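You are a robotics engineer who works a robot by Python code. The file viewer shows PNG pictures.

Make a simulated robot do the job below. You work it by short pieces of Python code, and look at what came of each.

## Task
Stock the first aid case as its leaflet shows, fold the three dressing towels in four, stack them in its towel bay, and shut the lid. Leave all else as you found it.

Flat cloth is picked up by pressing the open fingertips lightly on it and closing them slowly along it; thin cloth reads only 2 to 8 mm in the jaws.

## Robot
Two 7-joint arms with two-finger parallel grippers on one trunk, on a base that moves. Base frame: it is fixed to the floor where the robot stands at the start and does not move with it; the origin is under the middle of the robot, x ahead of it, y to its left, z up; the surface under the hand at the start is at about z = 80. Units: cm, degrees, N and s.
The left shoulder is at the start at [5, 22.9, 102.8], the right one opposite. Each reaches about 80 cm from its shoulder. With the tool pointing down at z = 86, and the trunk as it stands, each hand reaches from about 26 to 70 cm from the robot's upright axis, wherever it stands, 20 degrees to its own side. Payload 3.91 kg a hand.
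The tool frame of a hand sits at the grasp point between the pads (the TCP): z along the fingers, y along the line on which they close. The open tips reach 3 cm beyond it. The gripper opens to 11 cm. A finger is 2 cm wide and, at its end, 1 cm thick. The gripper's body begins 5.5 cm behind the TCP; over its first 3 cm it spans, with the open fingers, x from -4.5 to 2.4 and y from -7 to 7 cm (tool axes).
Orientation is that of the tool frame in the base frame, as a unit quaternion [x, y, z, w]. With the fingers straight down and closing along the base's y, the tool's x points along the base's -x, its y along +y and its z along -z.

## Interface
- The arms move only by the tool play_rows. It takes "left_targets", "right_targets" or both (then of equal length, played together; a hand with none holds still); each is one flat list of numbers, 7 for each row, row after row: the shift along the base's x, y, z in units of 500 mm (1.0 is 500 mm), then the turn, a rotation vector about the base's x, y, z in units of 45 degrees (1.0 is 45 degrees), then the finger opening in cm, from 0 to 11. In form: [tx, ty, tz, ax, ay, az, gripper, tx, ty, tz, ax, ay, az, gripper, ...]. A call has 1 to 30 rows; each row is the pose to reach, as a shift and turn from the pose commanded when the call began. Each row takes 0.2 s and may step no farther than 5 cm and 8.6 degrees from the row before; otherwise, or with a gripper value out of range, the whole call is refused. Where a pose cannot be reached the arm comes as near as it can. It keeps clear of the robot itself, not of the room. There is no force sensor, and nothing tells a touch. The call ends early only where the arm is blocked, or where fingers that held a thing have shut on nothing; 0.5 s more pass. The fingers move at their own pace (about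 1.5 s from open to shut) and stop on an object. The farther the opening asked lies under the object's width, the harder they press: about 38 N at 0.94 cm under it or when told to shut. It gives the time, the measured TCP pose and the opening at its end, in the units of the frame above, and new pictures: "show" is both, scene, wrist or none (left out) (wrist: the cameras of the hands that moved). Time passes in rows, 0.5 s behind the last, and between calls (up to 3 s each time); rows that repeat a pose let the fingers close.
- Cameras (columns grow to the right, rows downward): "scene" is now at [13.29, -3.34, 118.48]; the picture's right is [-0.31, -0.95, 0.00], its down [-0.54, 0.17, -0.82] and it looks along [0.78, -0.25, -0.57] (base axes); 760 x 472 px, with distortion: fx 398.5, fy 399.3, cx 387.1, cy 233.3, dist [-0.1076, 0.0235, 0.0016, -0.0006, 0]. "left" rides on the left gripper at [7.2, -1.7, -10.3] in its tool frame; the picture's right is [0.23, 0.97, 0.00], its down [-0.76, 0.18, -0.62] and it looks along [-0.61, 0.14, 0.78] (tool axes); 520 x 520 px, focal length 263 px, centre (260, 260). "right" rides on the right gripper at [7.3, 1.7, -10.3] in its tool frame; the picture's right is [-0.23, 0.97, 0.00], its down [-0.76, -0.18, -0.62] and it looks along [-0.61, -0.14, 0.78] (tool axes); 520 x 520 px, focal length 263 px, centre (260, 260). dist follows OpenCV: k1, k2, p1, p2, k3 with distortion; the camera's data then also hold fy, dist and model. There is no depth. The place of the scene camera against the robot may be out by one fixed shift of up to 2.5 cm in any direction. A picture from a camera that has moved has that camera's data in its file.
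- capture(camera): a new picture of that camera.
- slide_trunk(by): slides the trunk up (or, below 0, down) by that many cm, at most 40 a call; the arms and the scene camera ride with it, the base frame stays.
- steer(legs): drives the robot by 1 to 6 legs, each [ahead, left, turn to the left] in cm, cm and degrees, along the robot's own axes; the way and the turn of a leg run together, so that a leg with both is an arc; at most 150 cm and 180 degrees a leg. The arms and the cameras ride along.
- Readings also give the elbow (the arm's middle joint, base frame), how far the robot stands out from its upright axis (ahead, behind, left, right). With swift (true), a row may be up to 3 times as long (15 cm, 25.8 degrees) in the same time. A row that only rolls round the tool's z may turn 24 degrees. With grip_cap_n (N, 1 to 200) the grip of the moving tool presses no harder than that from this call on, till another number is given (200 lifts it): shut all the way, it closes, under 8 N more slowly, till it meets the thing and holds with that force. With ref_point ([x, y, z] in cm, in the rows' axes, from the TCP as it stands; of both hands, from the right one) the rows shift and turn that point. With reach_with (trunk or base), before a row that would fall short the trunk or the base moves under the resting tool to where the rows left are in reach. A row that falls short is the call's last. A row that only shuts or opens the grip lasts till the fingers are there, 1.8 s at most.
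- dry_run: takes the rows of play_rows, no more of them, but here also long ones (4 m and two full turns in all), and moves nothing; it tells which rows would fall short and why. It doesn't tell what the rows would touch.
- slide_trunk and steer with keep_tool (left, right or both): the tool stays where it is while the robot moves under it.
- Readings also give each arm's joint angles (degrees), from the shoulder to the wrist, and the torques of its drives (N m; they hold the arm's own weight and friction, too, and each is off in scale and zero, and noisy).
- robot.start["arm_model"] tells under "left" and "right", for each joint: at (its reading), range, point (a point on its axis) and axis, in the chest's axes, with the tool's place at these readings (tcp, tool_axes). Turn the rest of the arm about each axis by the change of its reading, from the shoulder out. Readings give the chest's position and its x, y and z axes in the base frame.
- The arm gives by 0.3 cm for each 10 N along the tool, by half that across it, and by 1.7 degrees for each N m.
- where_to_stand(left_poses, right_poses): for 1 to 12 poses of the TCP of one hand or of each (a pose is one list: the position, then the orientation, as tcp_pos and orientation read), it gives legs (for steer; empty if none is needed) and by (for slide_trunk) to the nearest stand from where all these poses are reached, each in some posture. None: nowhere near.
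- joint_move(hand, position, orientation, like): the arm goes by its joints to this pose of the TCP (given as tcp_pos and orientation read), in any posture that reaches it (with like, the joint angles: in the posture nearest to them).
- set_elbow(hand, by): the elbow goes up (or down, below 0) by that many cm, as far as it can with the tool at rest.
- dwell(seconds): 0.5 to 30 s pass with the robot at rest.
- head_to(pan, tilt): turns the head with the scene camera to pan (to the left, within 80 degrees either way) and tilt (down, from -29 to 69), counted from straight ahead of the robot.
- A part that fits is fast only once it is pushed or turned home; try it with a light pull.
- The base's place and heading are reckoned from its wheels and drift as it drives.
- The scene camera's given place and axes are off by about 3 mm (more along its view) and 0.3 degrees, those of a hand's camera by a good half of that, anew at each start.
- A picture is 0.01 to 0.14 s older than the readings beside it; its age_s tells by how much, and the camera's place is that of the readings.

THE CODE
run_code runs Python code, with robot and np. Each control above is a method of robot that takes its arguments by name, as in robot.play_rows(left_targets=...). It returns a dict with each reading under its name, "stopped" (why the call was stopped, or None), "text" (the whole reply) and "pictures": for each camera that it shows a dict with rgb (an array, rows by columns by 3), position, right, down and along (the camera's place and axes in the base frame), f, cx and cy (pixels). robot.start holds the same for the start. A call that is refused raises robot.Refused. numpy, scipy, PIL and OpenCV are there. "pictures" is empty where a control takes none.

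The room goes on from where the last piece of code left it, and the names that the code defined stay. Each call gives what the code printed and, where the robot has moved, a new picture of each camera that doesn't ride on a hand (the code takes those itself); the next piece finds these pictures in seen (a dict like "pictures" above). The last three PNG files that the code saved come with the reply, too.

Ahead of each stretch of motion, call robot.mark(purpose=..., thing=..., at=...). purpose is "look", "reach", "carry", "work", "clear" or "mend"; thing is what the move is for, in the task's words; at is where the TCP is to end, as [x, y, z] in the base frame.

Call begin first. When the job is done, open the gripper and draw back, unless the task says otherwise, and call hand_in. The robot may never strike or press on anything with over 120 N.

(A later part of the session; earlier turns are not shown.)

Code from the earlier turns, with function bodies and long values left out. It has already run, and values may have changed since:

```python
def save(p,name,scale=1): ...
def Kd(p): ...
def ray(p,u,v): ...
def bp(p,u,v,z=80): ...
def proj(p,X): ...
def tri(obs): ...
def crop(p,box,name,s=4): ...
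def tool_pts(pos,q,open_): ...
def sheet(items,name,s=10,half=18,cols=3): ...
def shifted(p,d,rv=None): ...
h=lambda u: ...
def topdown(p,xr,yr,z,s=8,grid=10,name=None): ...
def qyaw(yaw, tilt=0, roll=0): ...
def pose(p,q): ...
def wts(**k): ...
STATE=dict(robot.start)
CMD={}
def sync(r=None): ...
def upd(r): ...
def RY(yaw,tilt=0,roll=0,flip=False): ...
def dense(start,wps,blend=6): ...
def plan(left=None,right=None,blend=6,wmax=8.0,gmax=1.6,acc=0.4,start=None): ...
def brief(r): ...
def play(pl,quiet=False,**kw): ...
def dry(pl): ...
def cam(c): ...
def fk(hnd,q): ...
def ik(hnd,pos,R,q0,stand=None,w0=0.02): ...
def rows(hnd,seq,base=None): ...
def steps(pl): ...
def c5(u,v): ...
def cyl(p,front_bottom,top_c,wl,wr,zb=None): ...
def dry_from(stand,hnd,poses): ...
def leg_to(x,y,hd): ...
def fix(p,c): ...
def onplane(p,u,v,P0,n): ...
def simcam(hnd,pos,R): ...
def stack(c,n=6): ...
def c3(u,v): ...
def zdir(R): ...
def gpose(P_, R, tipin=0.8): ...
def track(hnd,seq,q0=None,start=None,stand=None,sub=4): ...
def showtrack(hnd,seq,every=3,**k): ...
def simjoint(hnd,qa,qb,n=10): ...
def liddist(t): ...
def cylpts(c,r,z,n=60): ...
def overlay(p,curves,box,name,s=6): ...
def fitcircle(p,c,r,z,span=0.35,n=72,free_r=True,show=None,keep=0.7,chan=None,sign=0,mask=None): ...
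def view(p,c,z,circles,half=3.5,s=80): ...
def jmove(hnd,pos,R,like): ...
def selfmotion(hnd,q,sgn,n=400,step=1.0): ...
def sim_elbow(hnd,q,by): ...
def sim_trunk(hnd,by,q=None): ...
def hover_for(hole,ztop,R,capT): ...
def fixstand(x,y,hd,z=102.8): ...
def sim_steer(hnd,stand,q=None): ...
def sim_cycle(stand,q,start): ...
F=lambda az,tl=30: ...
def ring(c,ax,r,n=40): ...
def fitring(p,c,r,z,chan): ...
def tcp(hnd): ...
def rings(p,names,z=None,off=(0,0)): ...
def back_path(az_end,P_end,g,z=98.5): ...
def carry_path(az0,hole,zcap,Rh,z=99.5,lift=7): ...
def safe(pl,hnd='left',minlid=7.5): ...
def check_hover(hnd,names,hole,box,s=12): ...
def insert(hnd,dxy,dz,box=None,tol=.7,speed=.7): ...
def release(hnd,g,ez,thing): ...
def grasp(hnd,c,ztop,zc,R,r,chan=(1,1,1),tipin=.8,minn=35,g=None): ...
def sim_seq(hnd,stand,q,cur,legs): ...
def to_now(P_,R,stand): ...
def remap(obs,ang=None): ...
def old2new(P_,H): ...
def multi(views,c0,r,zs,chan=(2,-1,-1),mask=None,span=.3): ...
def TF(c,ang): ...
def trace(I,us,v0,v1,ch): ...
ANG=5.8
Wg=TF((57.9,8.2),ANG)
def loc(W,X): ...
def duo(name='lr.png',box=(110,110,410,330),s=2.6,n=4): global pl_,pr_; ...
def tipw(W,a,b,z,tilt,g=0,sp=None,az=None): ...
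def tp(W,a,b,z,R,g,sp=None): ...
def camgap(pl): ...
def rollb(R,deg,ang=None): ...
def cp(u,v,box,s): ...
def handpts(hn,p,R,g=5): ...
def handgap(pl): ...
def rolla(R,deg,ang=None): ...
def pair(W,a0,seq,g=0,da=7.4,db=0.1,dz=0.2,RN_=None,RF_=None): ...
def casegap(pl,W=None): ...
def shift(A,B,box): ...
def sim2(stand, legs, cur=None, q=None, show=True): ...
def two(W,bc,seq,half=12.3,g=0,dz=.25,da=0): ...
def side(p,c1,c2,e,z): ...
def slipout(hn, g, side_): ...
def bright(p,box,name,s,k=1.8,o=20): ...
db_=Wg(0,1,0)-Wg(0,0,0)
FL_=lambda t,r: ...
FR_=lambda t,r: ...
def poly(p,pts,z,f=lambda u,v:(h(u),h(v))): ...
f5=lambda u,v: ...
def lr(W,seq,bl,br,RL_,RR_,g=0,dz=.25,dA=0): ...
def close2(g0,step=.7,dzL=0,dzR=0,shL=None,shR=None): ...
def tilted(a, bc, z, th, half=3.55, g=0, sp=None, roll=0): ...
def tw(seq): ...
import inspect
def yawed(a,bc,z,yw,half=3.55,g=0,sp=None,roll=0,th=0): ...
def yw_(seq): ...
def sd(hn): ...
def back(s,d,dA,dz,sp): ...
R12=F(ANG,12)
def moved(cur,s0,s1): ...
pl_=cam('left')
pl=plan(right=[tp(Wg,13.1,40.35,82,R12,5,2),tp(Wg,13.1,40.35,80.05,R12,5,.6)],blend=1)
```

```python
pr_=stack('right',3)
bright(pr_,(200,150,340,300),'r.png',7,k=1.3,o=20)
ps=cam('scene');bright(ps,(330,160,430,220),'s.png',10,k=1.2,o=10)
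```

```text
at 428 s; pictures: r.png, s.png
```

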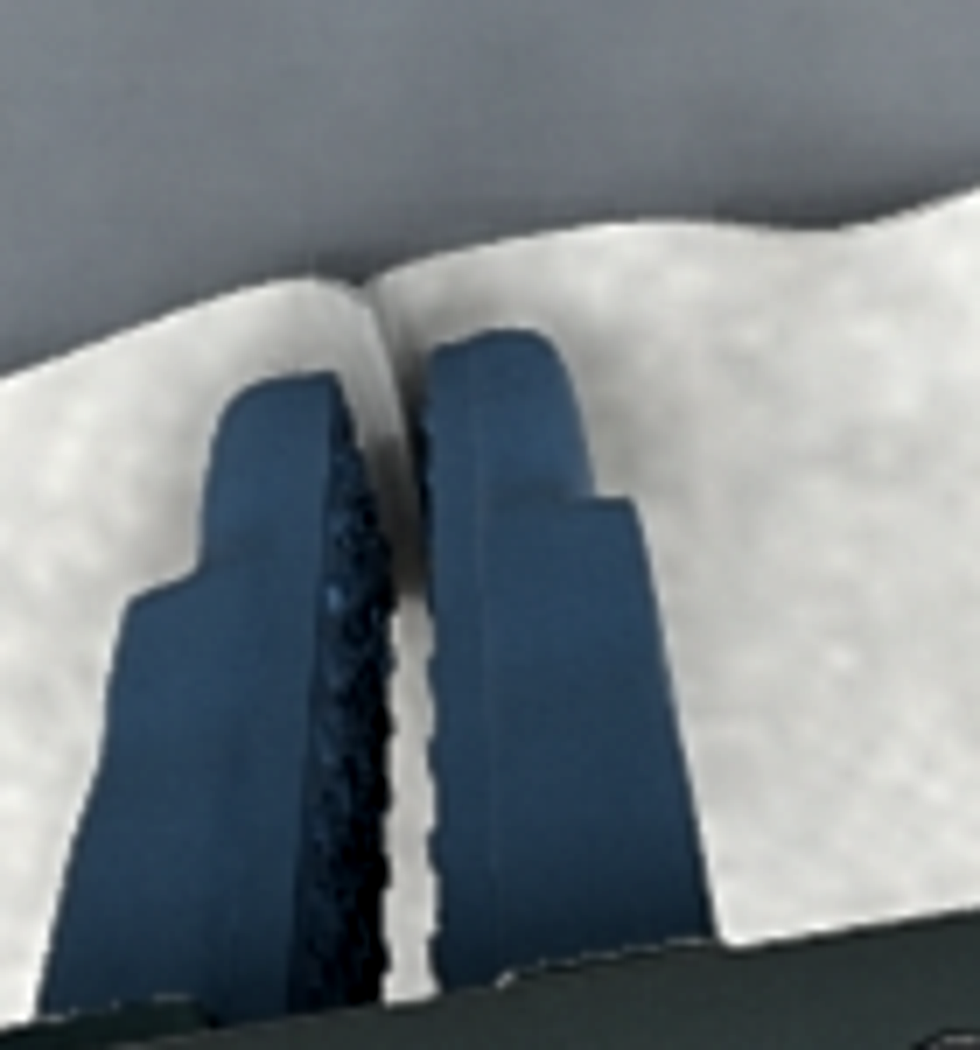

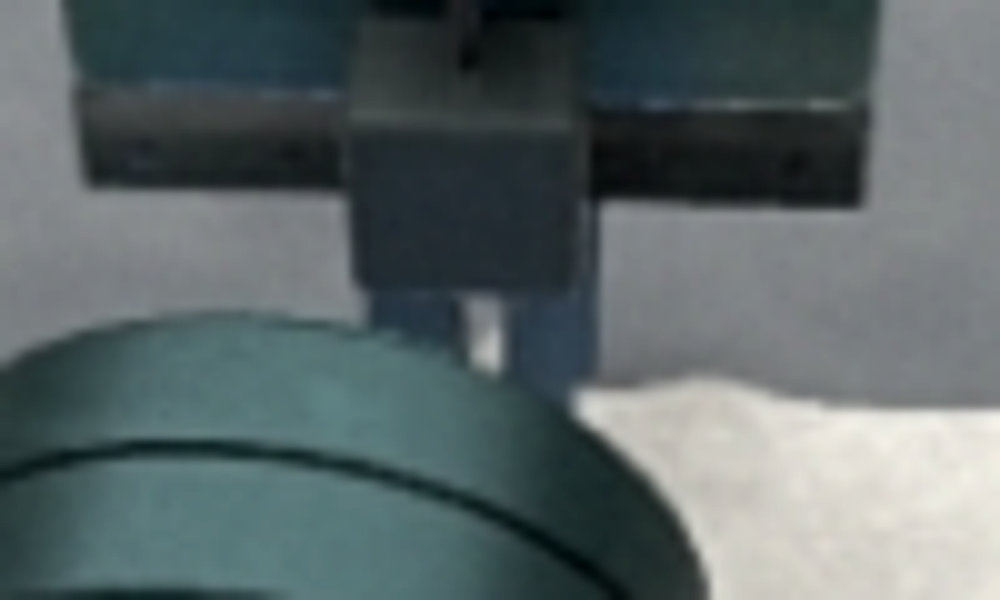

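```python
sq={hn:[(CMD[hn][0]+[0,0,-.1],CMD[hn][1],0),(CMD[hn][0]+[0,0,.15],CMD[hn][1],0)] for hn in CMD}
play(sq)
kw=dict(da=24.7,db=-.65,dz=.5)
robot.mark(purpose='work',thing='white dressing towel',at=list(map(float,Wg(-11.5,51,98))))
pl=plan(**pair(Wg,-11.5,[(0,41,83,0,1.2),(0,43.5,89,5,2),(0,52,95.3,16,2.5)],**kw),blend=2.5)
print(dry(pl));play(pl)
ps=cam('scene');duo(box=(0,0,520,420),s=1.5,n=1)
```

```text
rows 2
t=429.1 stopped=None
 left: [41.72, 47.69, 83.08] err [-0.02 -0.01 -0.08] rot 0.0 open 0.21 J [71.1, 19.4, -89.2, 118.2, -120.3, 95.0, 96.8] elb [37.0, 77.31, 100.49]
 right: [66.29, 49.74, 83.57] err [ 0.06  0.06 -0.04] rot 0.1 open 0.23 J [90.9, -0.9, -111.1, 52.4, -85.9, 66.9, 55.0] elb [45.09, 26.0, 110.0]
 base [7.18, 42.77, 6.0] chest [7.17, 42.74, 110.16]
every row is in reach
rows 11
t=431.9 stopped=None
 left: [40.68, 57.96, 98.07] err [ 0.01  0.06 -0.05] rot 0.2 open 0.21 J [109.0, 29.5, -96.3, 126.1, -85.4, 99.6, 92.3] elb [34.7, 82.29, 119.09]
 right: [65.28, 59.78, 98.63] err [-0.02  0.03  0.01] rot 0.4 open 0.23 J [100.1, -9.7, -97.6, 40.4, -75.6, 72.1, 51.2] elb [43.41, 30.7, 115.21]
 base [7.18, 42.77, 6.0] chest [7.17, 42.73, 110.17]
at 432 s; pictures: scene, lr.png
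```

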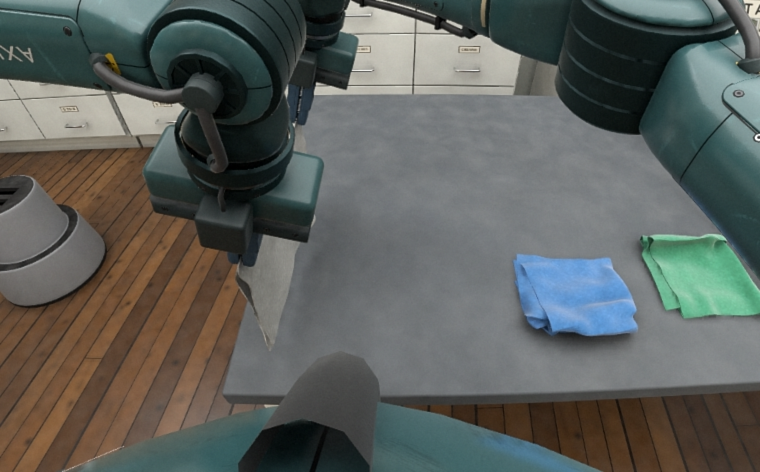

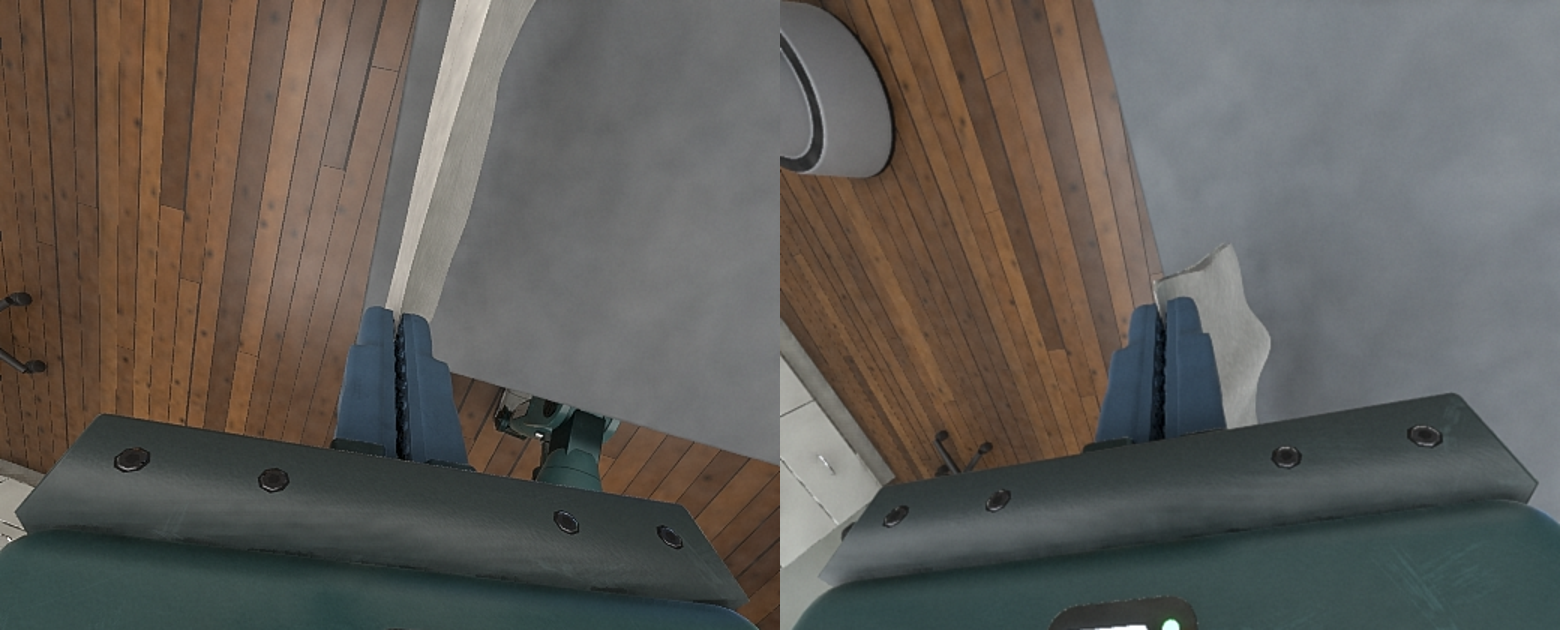

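```python
pl=plan(**pair(Wg,-11.5,[(0,48,92.6,21,2),(0,39.5,87.3,24,1.8),(0,32.5,83,26,1.6),(0,29.8,81.5,26,1.),(0,29,81.3,26,.7)],**kw),blend=2)
for hn in pl:
    t=track(hn,pl[hn]);print(hn,t[-1][0].round(),max(a[2] for a in t).round(2),min(a[0][1] for a in t))
d=dry(pl);print(d);assert d.startswith('every')
robot.mark(purpose='work',thing='white dressing towel',at=list(map(float,pl['left'][-1][0])))
play(pl)
ps=cam('scene');duo(box=(0,0,520,420),s=1.5,n=1)
```

```text
left [  85.  -23. -104.   74. -100.  104.   95.] 0.02 -22.51013327640256
right [ 85.  33. -99.  73. -77.  52.  37.] 0.01 -6.541435471206965
every row is in reach
rows 19
t=437.7 stopped=None
 left: [43.07, 34.6, 83.93] err [ 0.03  0.05 -0.01] rot 0.2 open 0.21 J [89.3, -23.3, -107.3, 74.9, -95.0, 100.5, 95.1] elb [38.81, 55.0, 109.09]
 right: [67.68, 36.41, 84.32] err [ 0.    0.01 -0.12] rot 0.5 open 0.23 J [84.6, 33.0, -97.8, 72.8, -77.3, 53.3, 37.2] elb [42.9, 8.2, 107.19]
 base [7.18, 42.77, 6.0] chest [7.18, 42.75, 109.99]
at 438 s; pictures: scene, lr.png
```

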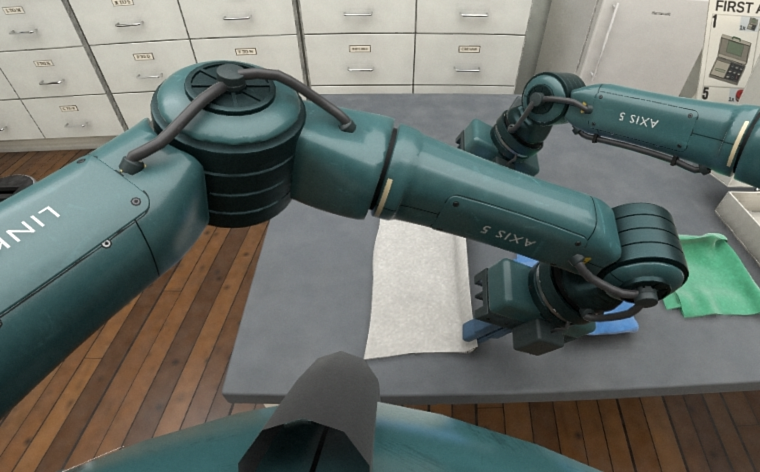

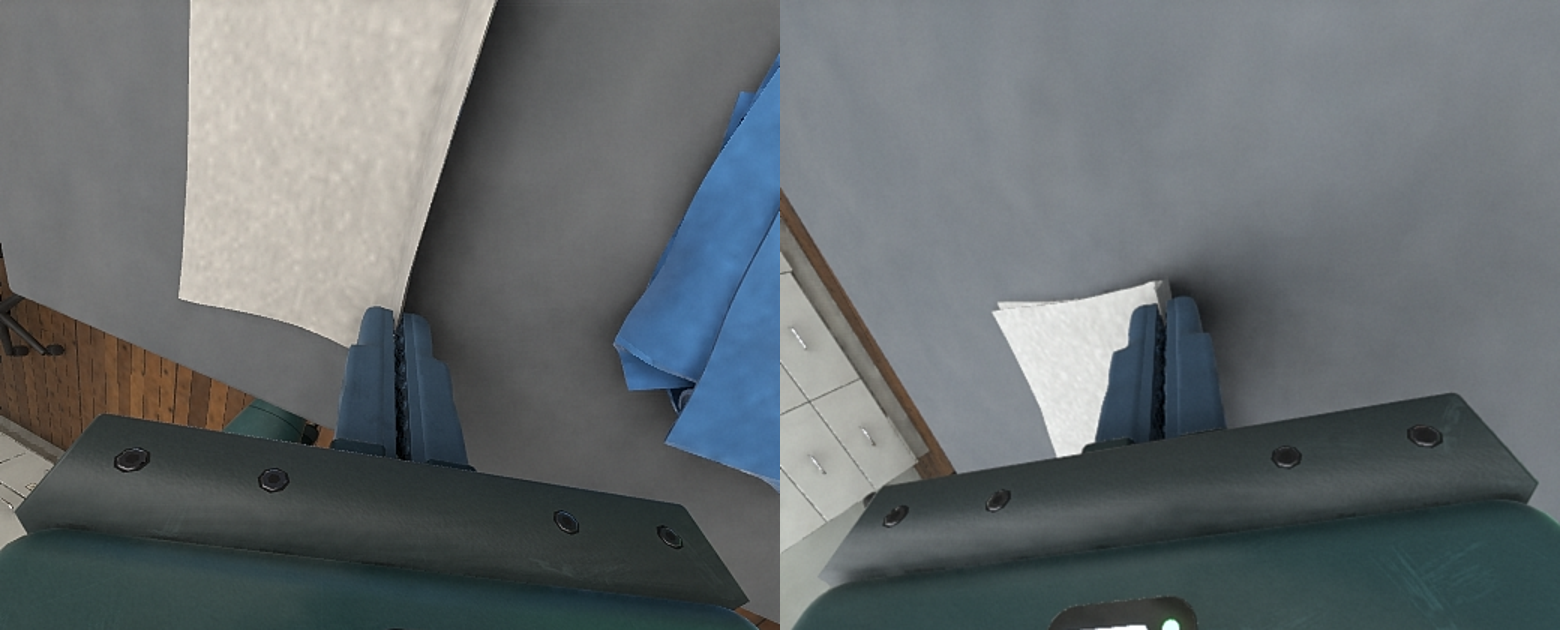

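```python
sL=slipout('left',2.0,sd('left'));sR=slipout('right',2.0,sd('right'))
def back2(s,d,dB,dz,dr,sp):
    tip=s[0]+3*zdir(s[1]);R=rolla(s[1],dr);tip=tip-zdir(s[1])*d+dB*db_+[0,0,dz];return (tip-3*zdir(R),R,s[2],sp)
rel1=dict(left=[tuple(sL)+(0.25,)],right=[tuple(sR)+(0.25,)])
RLb=F(ANG-90,24);RRo=F(ANG-90,-6)
rel2=dict(left=[back2(sL,2,-.8,-.2,-6,1.2),back2(sL,4.5,-.8,.3,-11,2.2),tp(Wg,-8,36,90,F(ANG-35,16),5,4),tp(Wg,0.3,40.5,88,RLb,8,3)],
          right=[back2(sR,2,-.8,-.2,-6,1.2),back2(sR,4.5,-.8,.3,-11,2.2),tp(Wg,11,24,90,F(ANG-45,3),5,4),tp(Wg,0.8,28.5,88,RRo,8,3)])
standW=(7.18,42.77,6.0,110.0)
cur,q,w=sim2(standW,[('rel1',rel1),('rel2',rel2)])
p1=plan(**rel1);p2=plan(**rel2,blend=2,start={hn:list(p1[hn][-1]) for hn in p1});print(handgap(p2))
```

```text
rel1     | l [88, -22, -106, 76, -96, 102, 95] e0.0 J2min -23 J4 75-76 lid 50 | r [85, 33, -98, 73, -78, 53, 38] e0.0 J2min 33 J4 73-73 lid 35 gap 10.2
rel2     | l [85, 29, -87, 95, -84, 69, -27] e0.0 J2min -22 J4 77-112 lid 51 | r [104, 33, -109, 96, -76, 73, 150] e0.0 J2min 24 J4 70-96 lid 36 gap 5.8
[10.2 10.2 10.1 10.   9.9  9.9 10.1 10.4 10.7 11.  10.3  9.   7.8  6.8  6.1  5.8  5.9  6.1]
at 438 s; pictures: none, as the robot has not moved
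```

```python
robot.mark(purpose='clear',thing='white dressing towel',at=list(map(float,rel2['left'][1][0])))
play(p1,quiet=True)
robot.mark(purpose='reach',thing='white dressing towel',at=list(map(float,gpose(Wg(.5,39.3,80.3),RLb,0))))
print(dry(p2));play(p2)
ps=stack('scene',2);duo(box=(0,0,520,420),s=1.5,n=2)
```

```text
every row is in reach
rows 18
t=443.8 stopped=None
 left: [53.91, 49.75, 90.65] err [-0.07  0.01 -0.09] rot 0.2 open 8.1 J [85.4, 29.3, -87.9, 94.7, -83.2, 68.5, -27.0] elb [36.19, 82.29, 107.99]
 right: [55.88, 36.39, 90.93] err [ 0.03  0.07 -0.05] rot 0.2 open 7.82 J [104.2, 32.1, -109.8, 95.9, -76.0, 72.0, 149.8] elb [42.5, 8.39, 116.2]
 base [7.18, 42.77, 6.0] chest [7.17, 42.74, 110.19]
at 444 s; pictures: scene, lr.png
```

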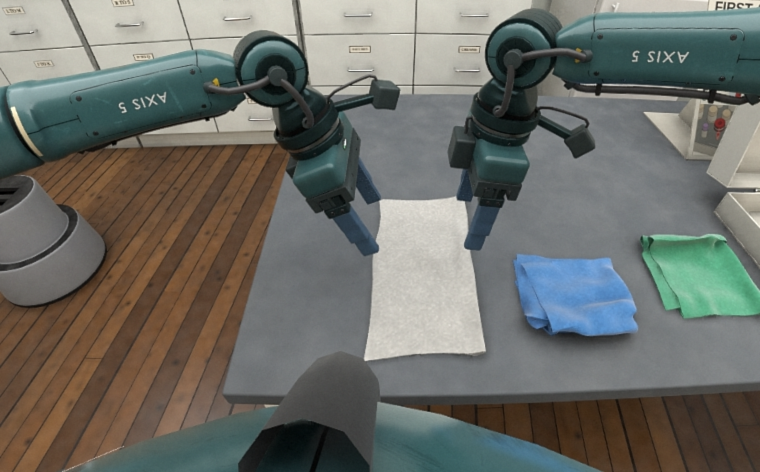

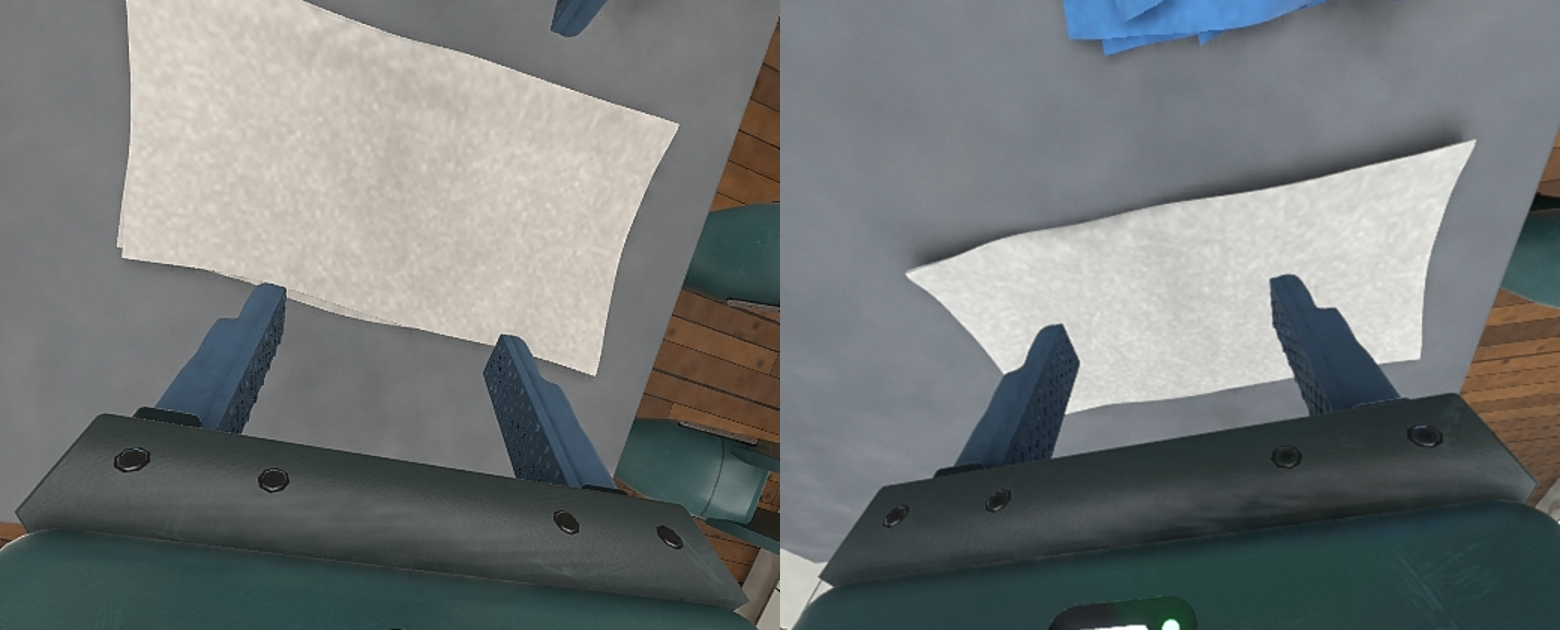

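```python
L_=lambda u,v:(u/1.5,v/1.5);R_=lambda u,v:((u-780)/1.5,v/1.5)
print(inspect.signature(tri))
for nm,uv in [('far-left top',(123,258)),('far-left bot',(117,246)),('near-left',(596,376)),('mid-left top',(350,313)),('mid-left',(300,293)),('mid-left',(440,331)),('far-mid',(130,130)),('near-mid',(625,240))]:
    print('L',nm,np.round(loc(Wg,bp(pl_,*L_(*uv),80.1)),1))
for z in (80.5,81.2,82):
  print(z,'L near-right',np.round(loc(Wg,bp(pl_,*L_(679,125),z)),1),'mid-right',np.round(loc(Wg,bp(pl_,*L_(400,37),z)),1))
  for nm,uv in [('far-right',(906,272)),('near-right',(1475,140)),('mid-right',(1160,204))]:
    print('   R',nm,np.round(loc(Wg,bp(pr_,*R_(*uv),z)),1))
print('R near-left',np.round(loc(Wg,bp(pr_,*R_(1421,358),80.3)),1),'mid-left',np.round(loc(Wg,bp(pr_,*R_(1200,395),80.3)),1))
for uv,z in [((364.3,360),80),((486,351.5),81),((381,199),80),((458,196.5),81)]:
    print('S',np.round(loc(Wg,bp(ps,*uv,z)),1))
```

```text
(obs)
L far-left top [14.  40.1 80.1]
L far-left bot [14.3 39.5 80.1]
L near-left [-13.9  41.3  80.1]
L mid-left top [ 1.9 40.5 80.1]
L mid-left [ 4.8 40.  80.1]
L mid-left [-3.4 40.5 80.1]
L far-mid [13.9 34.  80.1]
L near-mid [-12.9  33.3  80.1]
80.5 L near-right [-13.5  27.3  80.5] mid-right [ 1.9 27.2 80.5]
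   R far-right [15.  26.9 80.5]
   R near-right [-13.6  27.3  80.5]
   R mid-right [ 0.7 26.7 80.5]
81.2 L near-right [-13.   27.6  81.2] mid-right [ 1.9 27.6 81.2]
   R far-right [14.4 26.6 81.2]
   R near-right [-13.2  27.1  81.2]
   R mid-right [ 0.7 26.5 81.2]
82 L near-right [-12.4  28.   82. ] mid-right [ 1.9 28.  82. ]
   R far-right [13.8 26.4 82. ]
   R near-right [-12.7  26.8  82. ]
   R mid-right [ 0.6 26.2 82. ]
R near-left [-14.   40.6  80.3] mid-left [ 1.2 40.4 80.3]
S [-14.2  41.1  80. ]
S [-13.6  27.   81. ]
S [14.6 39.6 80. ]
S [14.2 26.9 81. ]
at 444 s; pictures: none, as the robot has not moved
```

```python
blW,brW=38.4,28.7
pl=plan(left=[tp(Wg,0.3,blW+.2,82.5,RLb,8,2),tp(Wg,0.3,blW,79.9,RLb,8,.6)],right=[tp(Wg,0.55,brW,82.6,RRo,8,2),tp(Wg,0.55,brW,80.05,RRo,8,.6)],blend=1)
print(handgap(pl).min(),dry(pl));play(pl)
duo(box=(0,0,520,420),s=1.5,n=1)
```

```text
4.0 every row is in reach
rows 9
t=446.3 stopped=None
 left: [54.18, 47.61, 83.01] err [-0.01 -0.04  0.37] rot 0.4 open 8.0 J [79.0, 24.7, -92.9, 89.4, -88.4, 60.8, -28.5] elb [36.91, 80.0, 104.57]
 right: [55.63, 36.57, 83.27] err [0.05 0.07 0.24] rot 0.2 open 7.84 J [96.3, 30.4, -113.4, 94.3, -82.9, 64.3, 150.9] elb [43.4, 9.31, 112.39]
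 base [7.18, 42.77, 6.0] chest [7.1, 42.73, 110.22]
at 446 s; pictures: scene, lr.png
```

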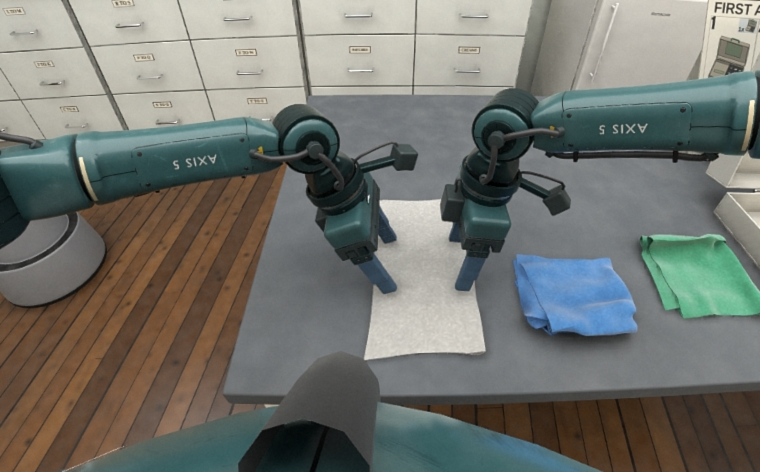

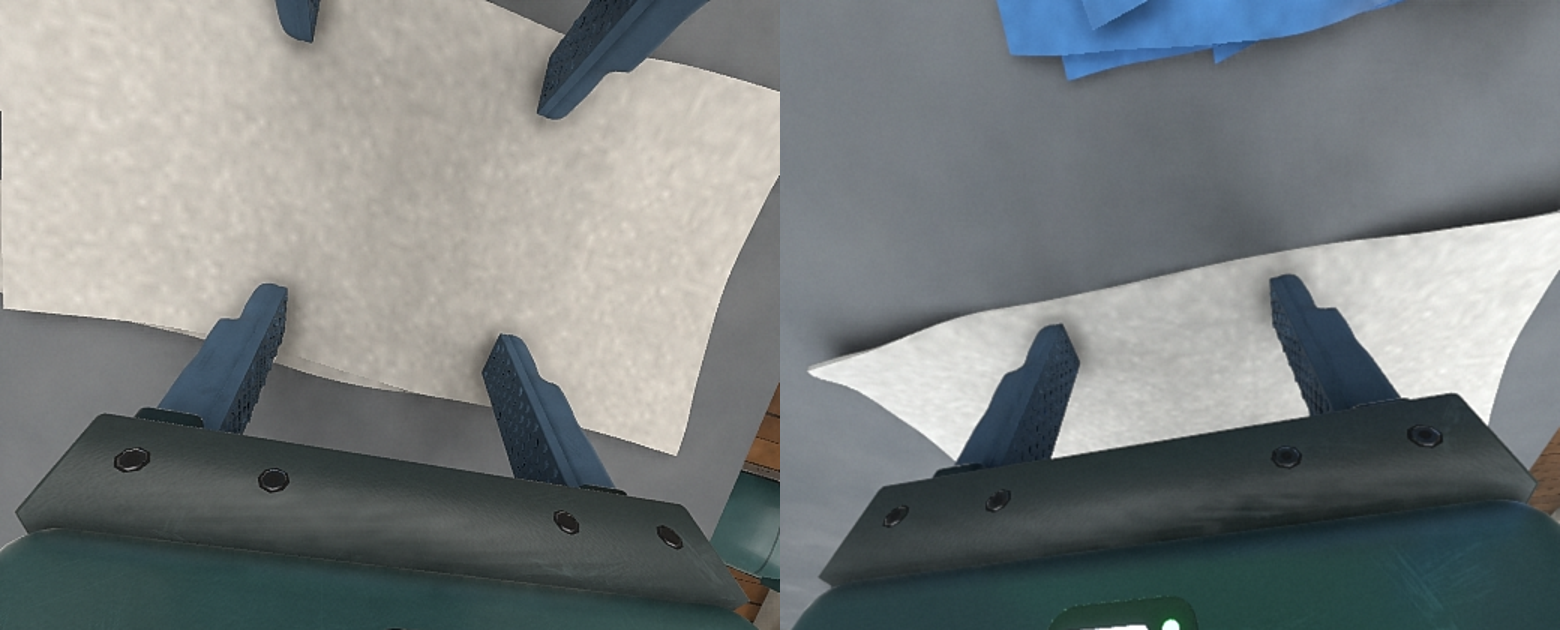

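```python
robot.mark(purpose='work',thing='white dressing towel',at=list(map(float,CMD['left'][0])))
try: r=close2(8,step=1.1,dzL=0,dzR=-.14)
except RuntimeError: pass
duo(box=(0,0,520,420),s=1.5,n=1)
```

```text
STOPPED clock: 450.1
left_tcp_pos: [54.14, 47.61, 83.07]
left_orientation: [0.724, -0.656, 0.16, 0.141]
left_opening: 1.31
left_joint angles: [79.0, 25.1, -92.9, 90.3, -89.2, 60.3, -27.8]
left_joint torques: [13.01, -0.43, 6.08, 2.04, 0.33, -0.34, 0.15]
left_elbow: [36.79, 80.3, 104.61]
right_tcp_pos: [55.75, 36.73, 83.28]
right_orientation: [0.74, -0.67, -0.037, -0.036]
right_opening: 1.27
right_joint angles: [96.2, 30.2, -113.2, 94.0, -82.9, 64.4, 151.1]
right_joint torques: [12.31, -0.07, 4.82, -0.91, -0.05, -0.15, -0.02]
right_elbow: [43.49, 9.4, 112.4]
left joints allow a turn about the tool's z of: [140.0, -200.0]
right joints allow a turn about the tool's z of: [20.0, -320.0]
trunk travel left (down, up): [-32.2, 18.1]
robot x, y, heading: [7.18, 42.77, 6.0]
stands out: [54.0, 30.0, 40.0, 44.0]
chest position: [7.15, 42.73, 110.19]
chest axes: [[0.9946, 0.1039, 0.0004], [-0.1039, 0.9946, 0.0], [-0.0004, 0.0, 1.0]]
head pan, tilt: [0.1, 45.0]
stopped in row 6 (right hand): the held thing left the tool; the commanded pose is now the measured one
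at 450 s; pictures: scene, lr.png
```

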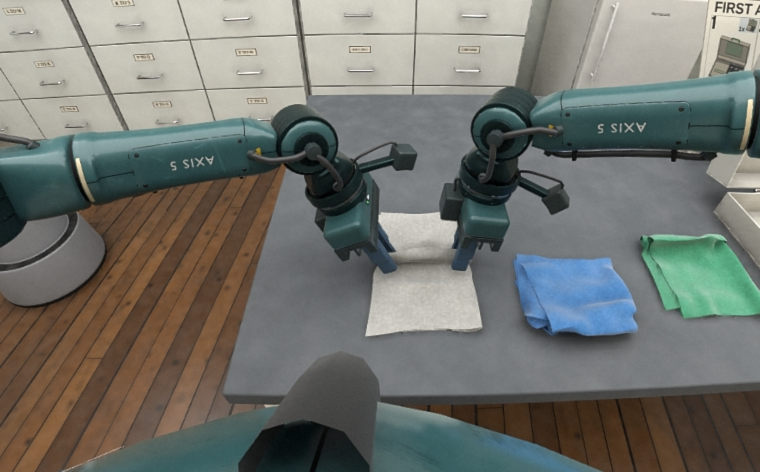

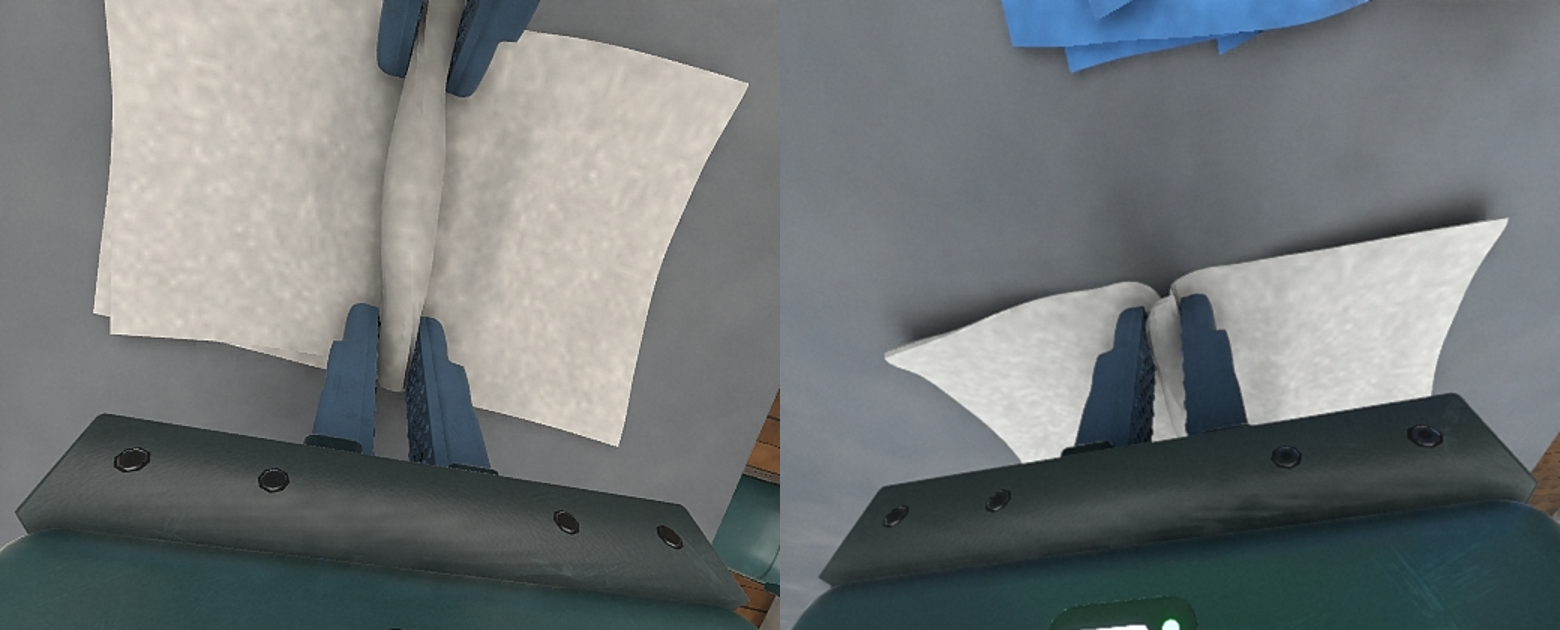

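```python
sq={hn:[(CMD[hn][0]+[0,0,-.12],CMD[hn][1],0),(CMD[hn][0]+[0,0,.1],CMD[hn][1],0)] for hn in CMD}
play(sq)
pl=plan(**lr(Wg,[(0.3,0,85,0,1.2)],blW,brW,RLb,RRo,dz=.1,dA=.25));play(pl)
ps=cam('scene');bright(ps,(340,180,520,350),'s.png',6,k=1.1,o=10);duo(box=(0,0,520,420),s=1.5,n=1)
```

```text
rows 2
t=450.9 stopped=None
 left: [54.15, 47.59, 83.09] err [ 0.01 -0.02 -0.08] rot 0.1 open 0.41 J [79.0, 25.1, -92.9, 90.4, -89.2, 60.2, -27.7] elb [36.79, 80.3, 104.61]
 right: [55.71, 36.75, 83.35] err [-0.04  0.02 -0.03] rot 0.0 open 0.37 J [96.3, 30.2, -113.1, 94.2, -82.9, 64.5, 151.2] elb [43.48, 9.39, 112.5]
 base [7.18, 42.77, 6.0] chest [7.15, 42.74, 110.22]
rows 6
t=452.5 stopped=None
 left: [54.23, 47.65, 87.63] err [ 0.04  0.   -0.11] rot 0.1 open 0.41 J [83.1, 25.5, -90.3, 91.9, -85.8, 65.1, -26.2] elb [37.0, 80.5, 106.8]
 right: [55.52, 36.54, 88.0] err [-0.06  0.04 -0.08] rot 0.3 open 0.37 J [100.8, 32.0, -110.5, 96.5, -79.5, 69.3, 151.2] elb [42.9, 8.51, 114.6]
 base [7.18, 42.77, 6.0] chest [7.18, 42.74, 110.22]
at 452 s; pictures: scene, s.png, lr.png
```

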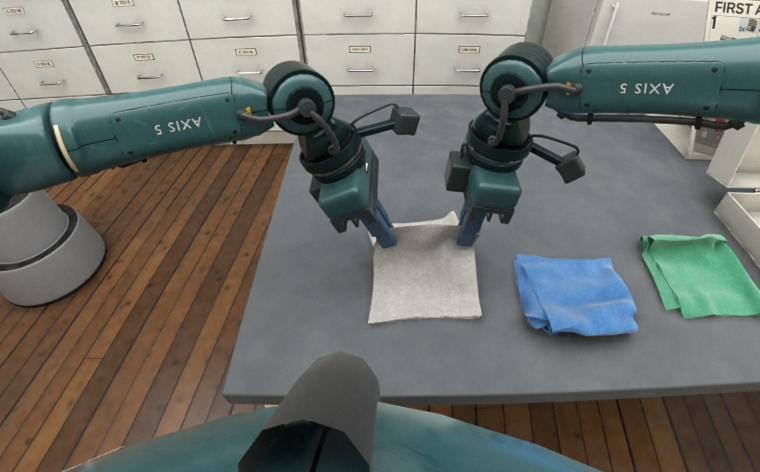

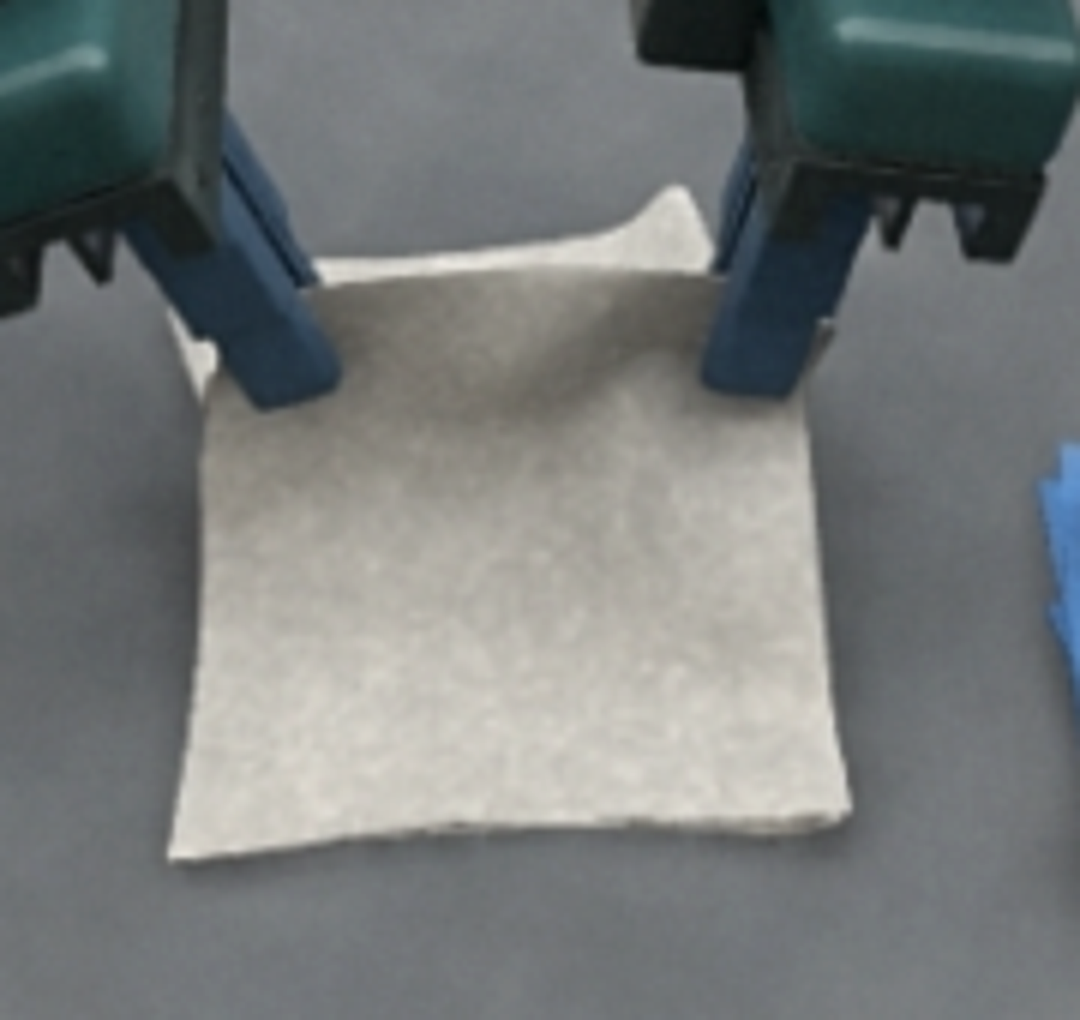

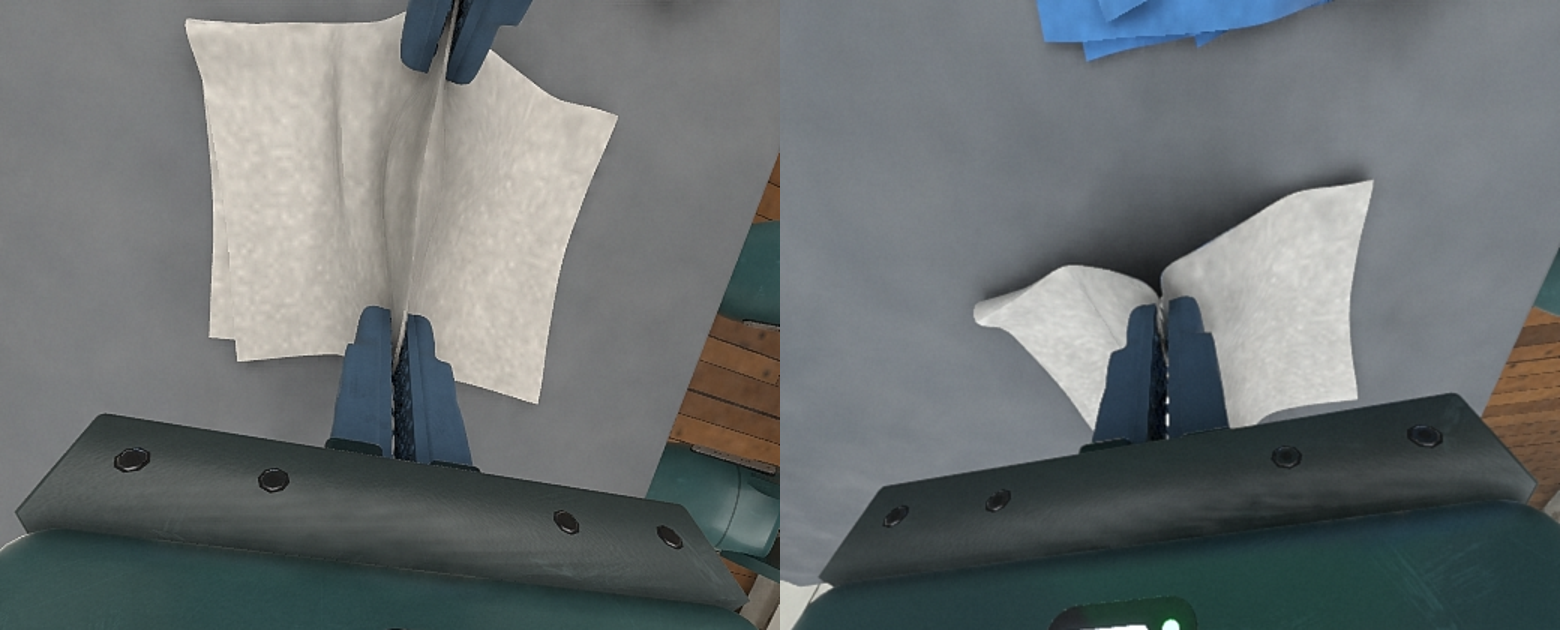

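```python
standW=(7.18,42.77,6.0,110.2)
curW,qW,w=sim2(standW,[('lift',lr(Wg,[(0.3,0,99,0,2.5)],blW,brW,RLb,RRo,dz=.1,dA=.25))])
lay=lr(Wg,[(9,0,96,-16,3),(7,0,92,-19,2),(-1,0,86.7,-21,2),(-7,0,82.8,-22,1.5),(-8.5,0,81.6,-22,1)],-23.2,-32.9,RLb,RRo)
for sa,sb,hd in [(-50,-8,5.7),(-50,-8,-3),(-50,-4,-8),(-54,-8,5.7),(-54,-4,-5),(-50,0,-12)]:
    st=Wg(sa,sb,0);sB=(st[0],st[1],hd,110.2);print(sa,sb,hd)
    cB=moved(curW,standW,sB)
    c2,q2,w=sim2(sB,[('bay',lay),('up',lr(Wg,[(-8,0,95,-5,3)],-23.2,-32.9,RLb,RRo)),('blue',lr(Wg,[(-8,0,95,0,3),(-11,0,80.3,0,3)],17.5,9,RLb,RRo)),('lift',lr(Wg,[(0,0,97,-10,3)],17.5,9,RLb,RRo))],cur=cB,q=qW)
```

```text
lift     | l [96, 25, -82, 90, -75, 78, -24] e0.0 J2min 25 J4 90-93 lid 69 | r [113, 32, -103, 93, -67, 84, 148] e0.0 J2min 32 J4 93-97 lid 39 gap 4.0
-50 -8 5.7
bay      | l [86, 4, -104, 100, -125, 57, 15] e0.0 J2min -4 J4 56-100 lid 16 | r [100, 69, -119, 129, -119, 58, 158] e0.0 J2min 34 J4 84-129 lid 16 gap 3.9
up       | l [96, 5, -88, 90, -87, 68, -5] e0.0 J2min 4 J4 90-100 lid 28 | r [116, 62, -108, 115, -77, 82, 141] e0.0 J2min 62 J4 115-129 lid 28 gap 3.9
blue     | l [75, 73, -92, 113, -80, 63, -56] e0.0 J2min 8 J4 93-114 lid 28 | r [102, -18, -119, 73, -67, 57, 172] e0.0 J2min -18 J4 68-115 lid 28 gap 3.0
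lift     | l [92, 63, -81, 97, -73, 79, -58] e0.0 J2min 63 J4 97-112 lid 51 | r [113, -18, -110, 53, -62, 74, 155] e0.0 J2min -18 J4 53-73 lid 32 gap 3.0
-50 -8 -3
bay      | l [85, 14, -103, 108, -129, 61, 20] e0.0 J2min 11 J4 70-108 lid 16 | r [99, 54, -117, 122, -115, 55, 156] e0.0 J2min 30 J4 74-122 lid 16 gap 3.9
up       | l [95, 16, -87, 99, -90, 69, 2] e0.0 J2min 14 J4 99-108 lid 28 | r [114, 48, -107, 107, -75, 78, 137] e0.0 J2min 48 J4 107-121 lid 28 gap 3.9
blue     | l [76, 88, -95, 119, -79, 59, -57] e0.0 J2min 19 J4 101-121 lid 28 | r [82, -23, -97, 63, -94, 78, 168] e1.1 J2min -23 J4 58-107 lid 28 gap 3.0
lift     | l [93, 78, -81, 104, -73, 79, -56] e0.0 J2min 78 J4 104-119 lid 51 | r [107, -23, -98, 44, -75, 78, 156] e5.3 J2min -23 J4 44-62 lid 30 gap 3.0
-50 -4 -8
bay      | l [85, 12, -104, 105, -129, 62, 24] e0.0 J2min 11 J4 68-105 lid 16 | r [98, 53, -115, 116, -110, 53, 145] e0.0 J2min 25 J4 65-116 lid 16 gap 3.9
up       | l [96, 15, -88, 97, -92, 70, 6] e0.0 J2min 12 J4 97-105 lid 28 | r [112, 45, -106, 101, -74, 79, 129] e0.0 J2min 45 J4 101-115 lid 28 gap 3.9
blue     | l [77, 91, -98, 125, -83, 56, -49] e0.0 J2min 18 J4 99-126 lid 28 | r [93, -23, -108, 68, -78, 67, 165] e0.0 J2min -23 J4 61-102 lid 28 gap 3.0
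lift     | l [94, 82, -82, 111, -74, 78, -49] e0.0 J2min 82 J4 111-125 lid 51 | r [107, -23, -97, 47, -75, 78, 152] e4.3 J2min -23 J4 47-67 lid 31 gap 3.0
-54 -8 5.7
bay      | l [86, 4, -104, 92, -120, 53, 7] e0.0 J2min -11 J4 37-92 lid 16 | r [100, 64, -118, 121, -114, 55, 154] e0.0 J2min 33 J4 72-121 lid 16 gap 3.9
up       | l [96, 3, -88, 81, -84, 68, -13] e0.0 J2min 3 J4 81-92 lid 28 | r [114, 57, -108, 106, -76, 81, 137] e0.0 J2min 57 J4 106-120 lid 28 gap 3.9
blue     | l [76, 67, -91, 104, -77, 64, -59] e0.0 J2min 6 J4 83-104 lid 28 | r [93, -16, -111, 63, -75, 66, 166] e0.0 J2min -16 J4 57-106 lid 28 gap 3.0
lift     | l [93, 56, -82, 86, -73, 80, -62] e0.0 J2min 56 J4 86-103 lid 51 | r [106, -23, -103, 34, -71, 81, 146] e0.0 J2min -23 J4 34-62 lid 34 gap 3.0
-54 -4 -5
bay      | l [86, 9, -104, 95, -124, 57, 15] e0.0 J2min 2 J4 50-95 lid 16 | r [98, 52, -115, 110, -106, 52, 142] e0.0 J2min 22 J4 54-110 lid 16 gap 3.9
up       | l [96, 11, -88, 85, -88, 69, -5] e0.0 J2min 10 J4 85-95 lid 28 | r [111, 44, -107, 94, -73, 80, 126] e0.0 J2min 44 J4 94-109 lid 28 gap 3.9
blue     | l [77, 81, -95, 115, -80, 59, -51] e0.0 J2min 13 J4 88-115 lid 28 | r [93, -22, -111, 59, -73, 67, 158] e0.0 J2min -23 J4 52-95 lid 28 gap 3.0
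lift     | l [94, 71, -83, 99, -74, 78, -53] e0.0 J2min 71 J4 99-114 lid 51 | r [105, -23, -99, 37, -75, 78, 146] e4.9 J2min -23 J4 37-58 lid 31 gap 3.0
-50 0 -12
bay      | l [86, 9, -104, 100, -128, 62, 27] e0.0 J2min 9 J4 65-100 lid 16 | r [97, 52, -114, 110, -104, 51, 134] e0.0 J2min 21 J4 56-110 lid 16 gap 3.8
up       | l [96, 13, -88, 93, -92, 70, 8] e0.0 J2min 10 J4 93-100 lid 28 | r [110, 43, -106, 94, -73, 80, 121] e0.0 J2min 43 J4 94-109 lid 28 gap 3.9
blue     | l [78, 92, -100, 130, -88, 53, -39] e0.0 J2min 16 J4 96-130 lid 28 | r [96, -21, -112, 72, -74, 64, 161] e0.0 J2min -21 J4 66-97 lid 28 gap 3.0
lift     | l [95, 84, -82, 116, -76, 76, -42] e0.0 J2min 84 J4 116-129 lid 51 | r [99, -23, -83, 49, -92, 86, 149] e2.6 J2min -23 J4 49-71 lid 32 gap 3.0
at 452 s; pictures: none, as the robot has not moved
```

```python
st=Wg(-51,-4,0);standB=(st[0],st[1],5.7,110.2)
cB=moved(curW,standW,standB)
c2,q2,w=sim2(standB,[('bay',lay),('up',lr(Wg,[(-8,0,95,-5,3)],-23.2,-32.9,RLb,RRo)),('blue',lr(Wg,[(-8,0,95,0,3),(-11,0,80.3,0,3)],17.5,9,RLb,RRo)),('lift',lr(Wg,[(-4,0,97,-10,3)],17.5,9,RLb,RRo)),('bay',lay)],cur=cB,q=qW)
robot.mark(purpose='work',thing='white dressing towel',at=list(map(float,gpose(Wg(.3,blW,99),RLb,0))))
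pl=plan(**lr(Wg,[(0.3,0,99,0,2.0)],blW,brW,RLb,RRo,dz=.1,dA=.25));play(pl)
ps=stack('scene',2);bright(ps,(340,90,540,290),'s.png',6,k=1.1,o=10);duo(box=(0,0,520,420),s=1.5,n=1)
```

```text
bay      | l [87, -4, -106, 91, -121, 54, 13] e0.0 J2min -15 J4 39-91 lid 16 | r [100, 75, -118, 125, -115, 56, 147] e0.0 J2min 34 J4 80-125 lid 16 gap 3.9
up       | l [96, -3, -88, 80, -86, 68, -8] e0.0 J2min -4 J4 80-90 lid 28 | r [115, 66, -107, 111, -78, 84, 133] e0.0 J2min 66 J4 111-125 lid 28 gap 3.9
blue     | l [76, 67, -92, 113, -83, 62, -49] e0.0 J2min -0 J4 83-113 lid 28 | r [103, -11, -120, 80, -69, 56, 172] e0.0 J2min -11 J4 75-113 lid 28 gap 3.0
lift     | l [93, 63, -82, 106, -75, 77, -48] e0.0 J2min 63 J4 106-113 lid 53 | r [118, -8, -110, 72, -64, 69, 163] e0.0 J2min -10 J4 72-80 lid 33 gap 3.0
bay      | l [87, -4, -105, 91, -121, 55, 13] e0.0 J2min -14 J4 41-106 lid 16 | r [116, 71, -136, 125, -114, 50, 150] e0.0 J2min -5 J4 75-125 lid 16 gap 3.0
rows 9
t=454.8 stopped=None
 left: [54.22, 47.59, 101.64] err [ 0.03 -0.06 -0.1 ] rot 0.3 open 0.41 J [95.7, 24.4, -81.7, 90.3, -75.2, 78.7, -23.4] elb [37.4, 79.99, 113.39]
 right: [55.51, 36.53, 102.02] err [-0.07  0.03 -0.06] rot 0.3 open 0.37 J [113.8, 32.2, -103.0, 93.4, -67.2, 83.9, 148.5] elb [41.1, 8.3, 120.79]
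 base [7.18, 42.77, 6.0] chest [7.18, 42.74, 110.18]
at 455 s; pictures: scene, s.png, lr.png
```

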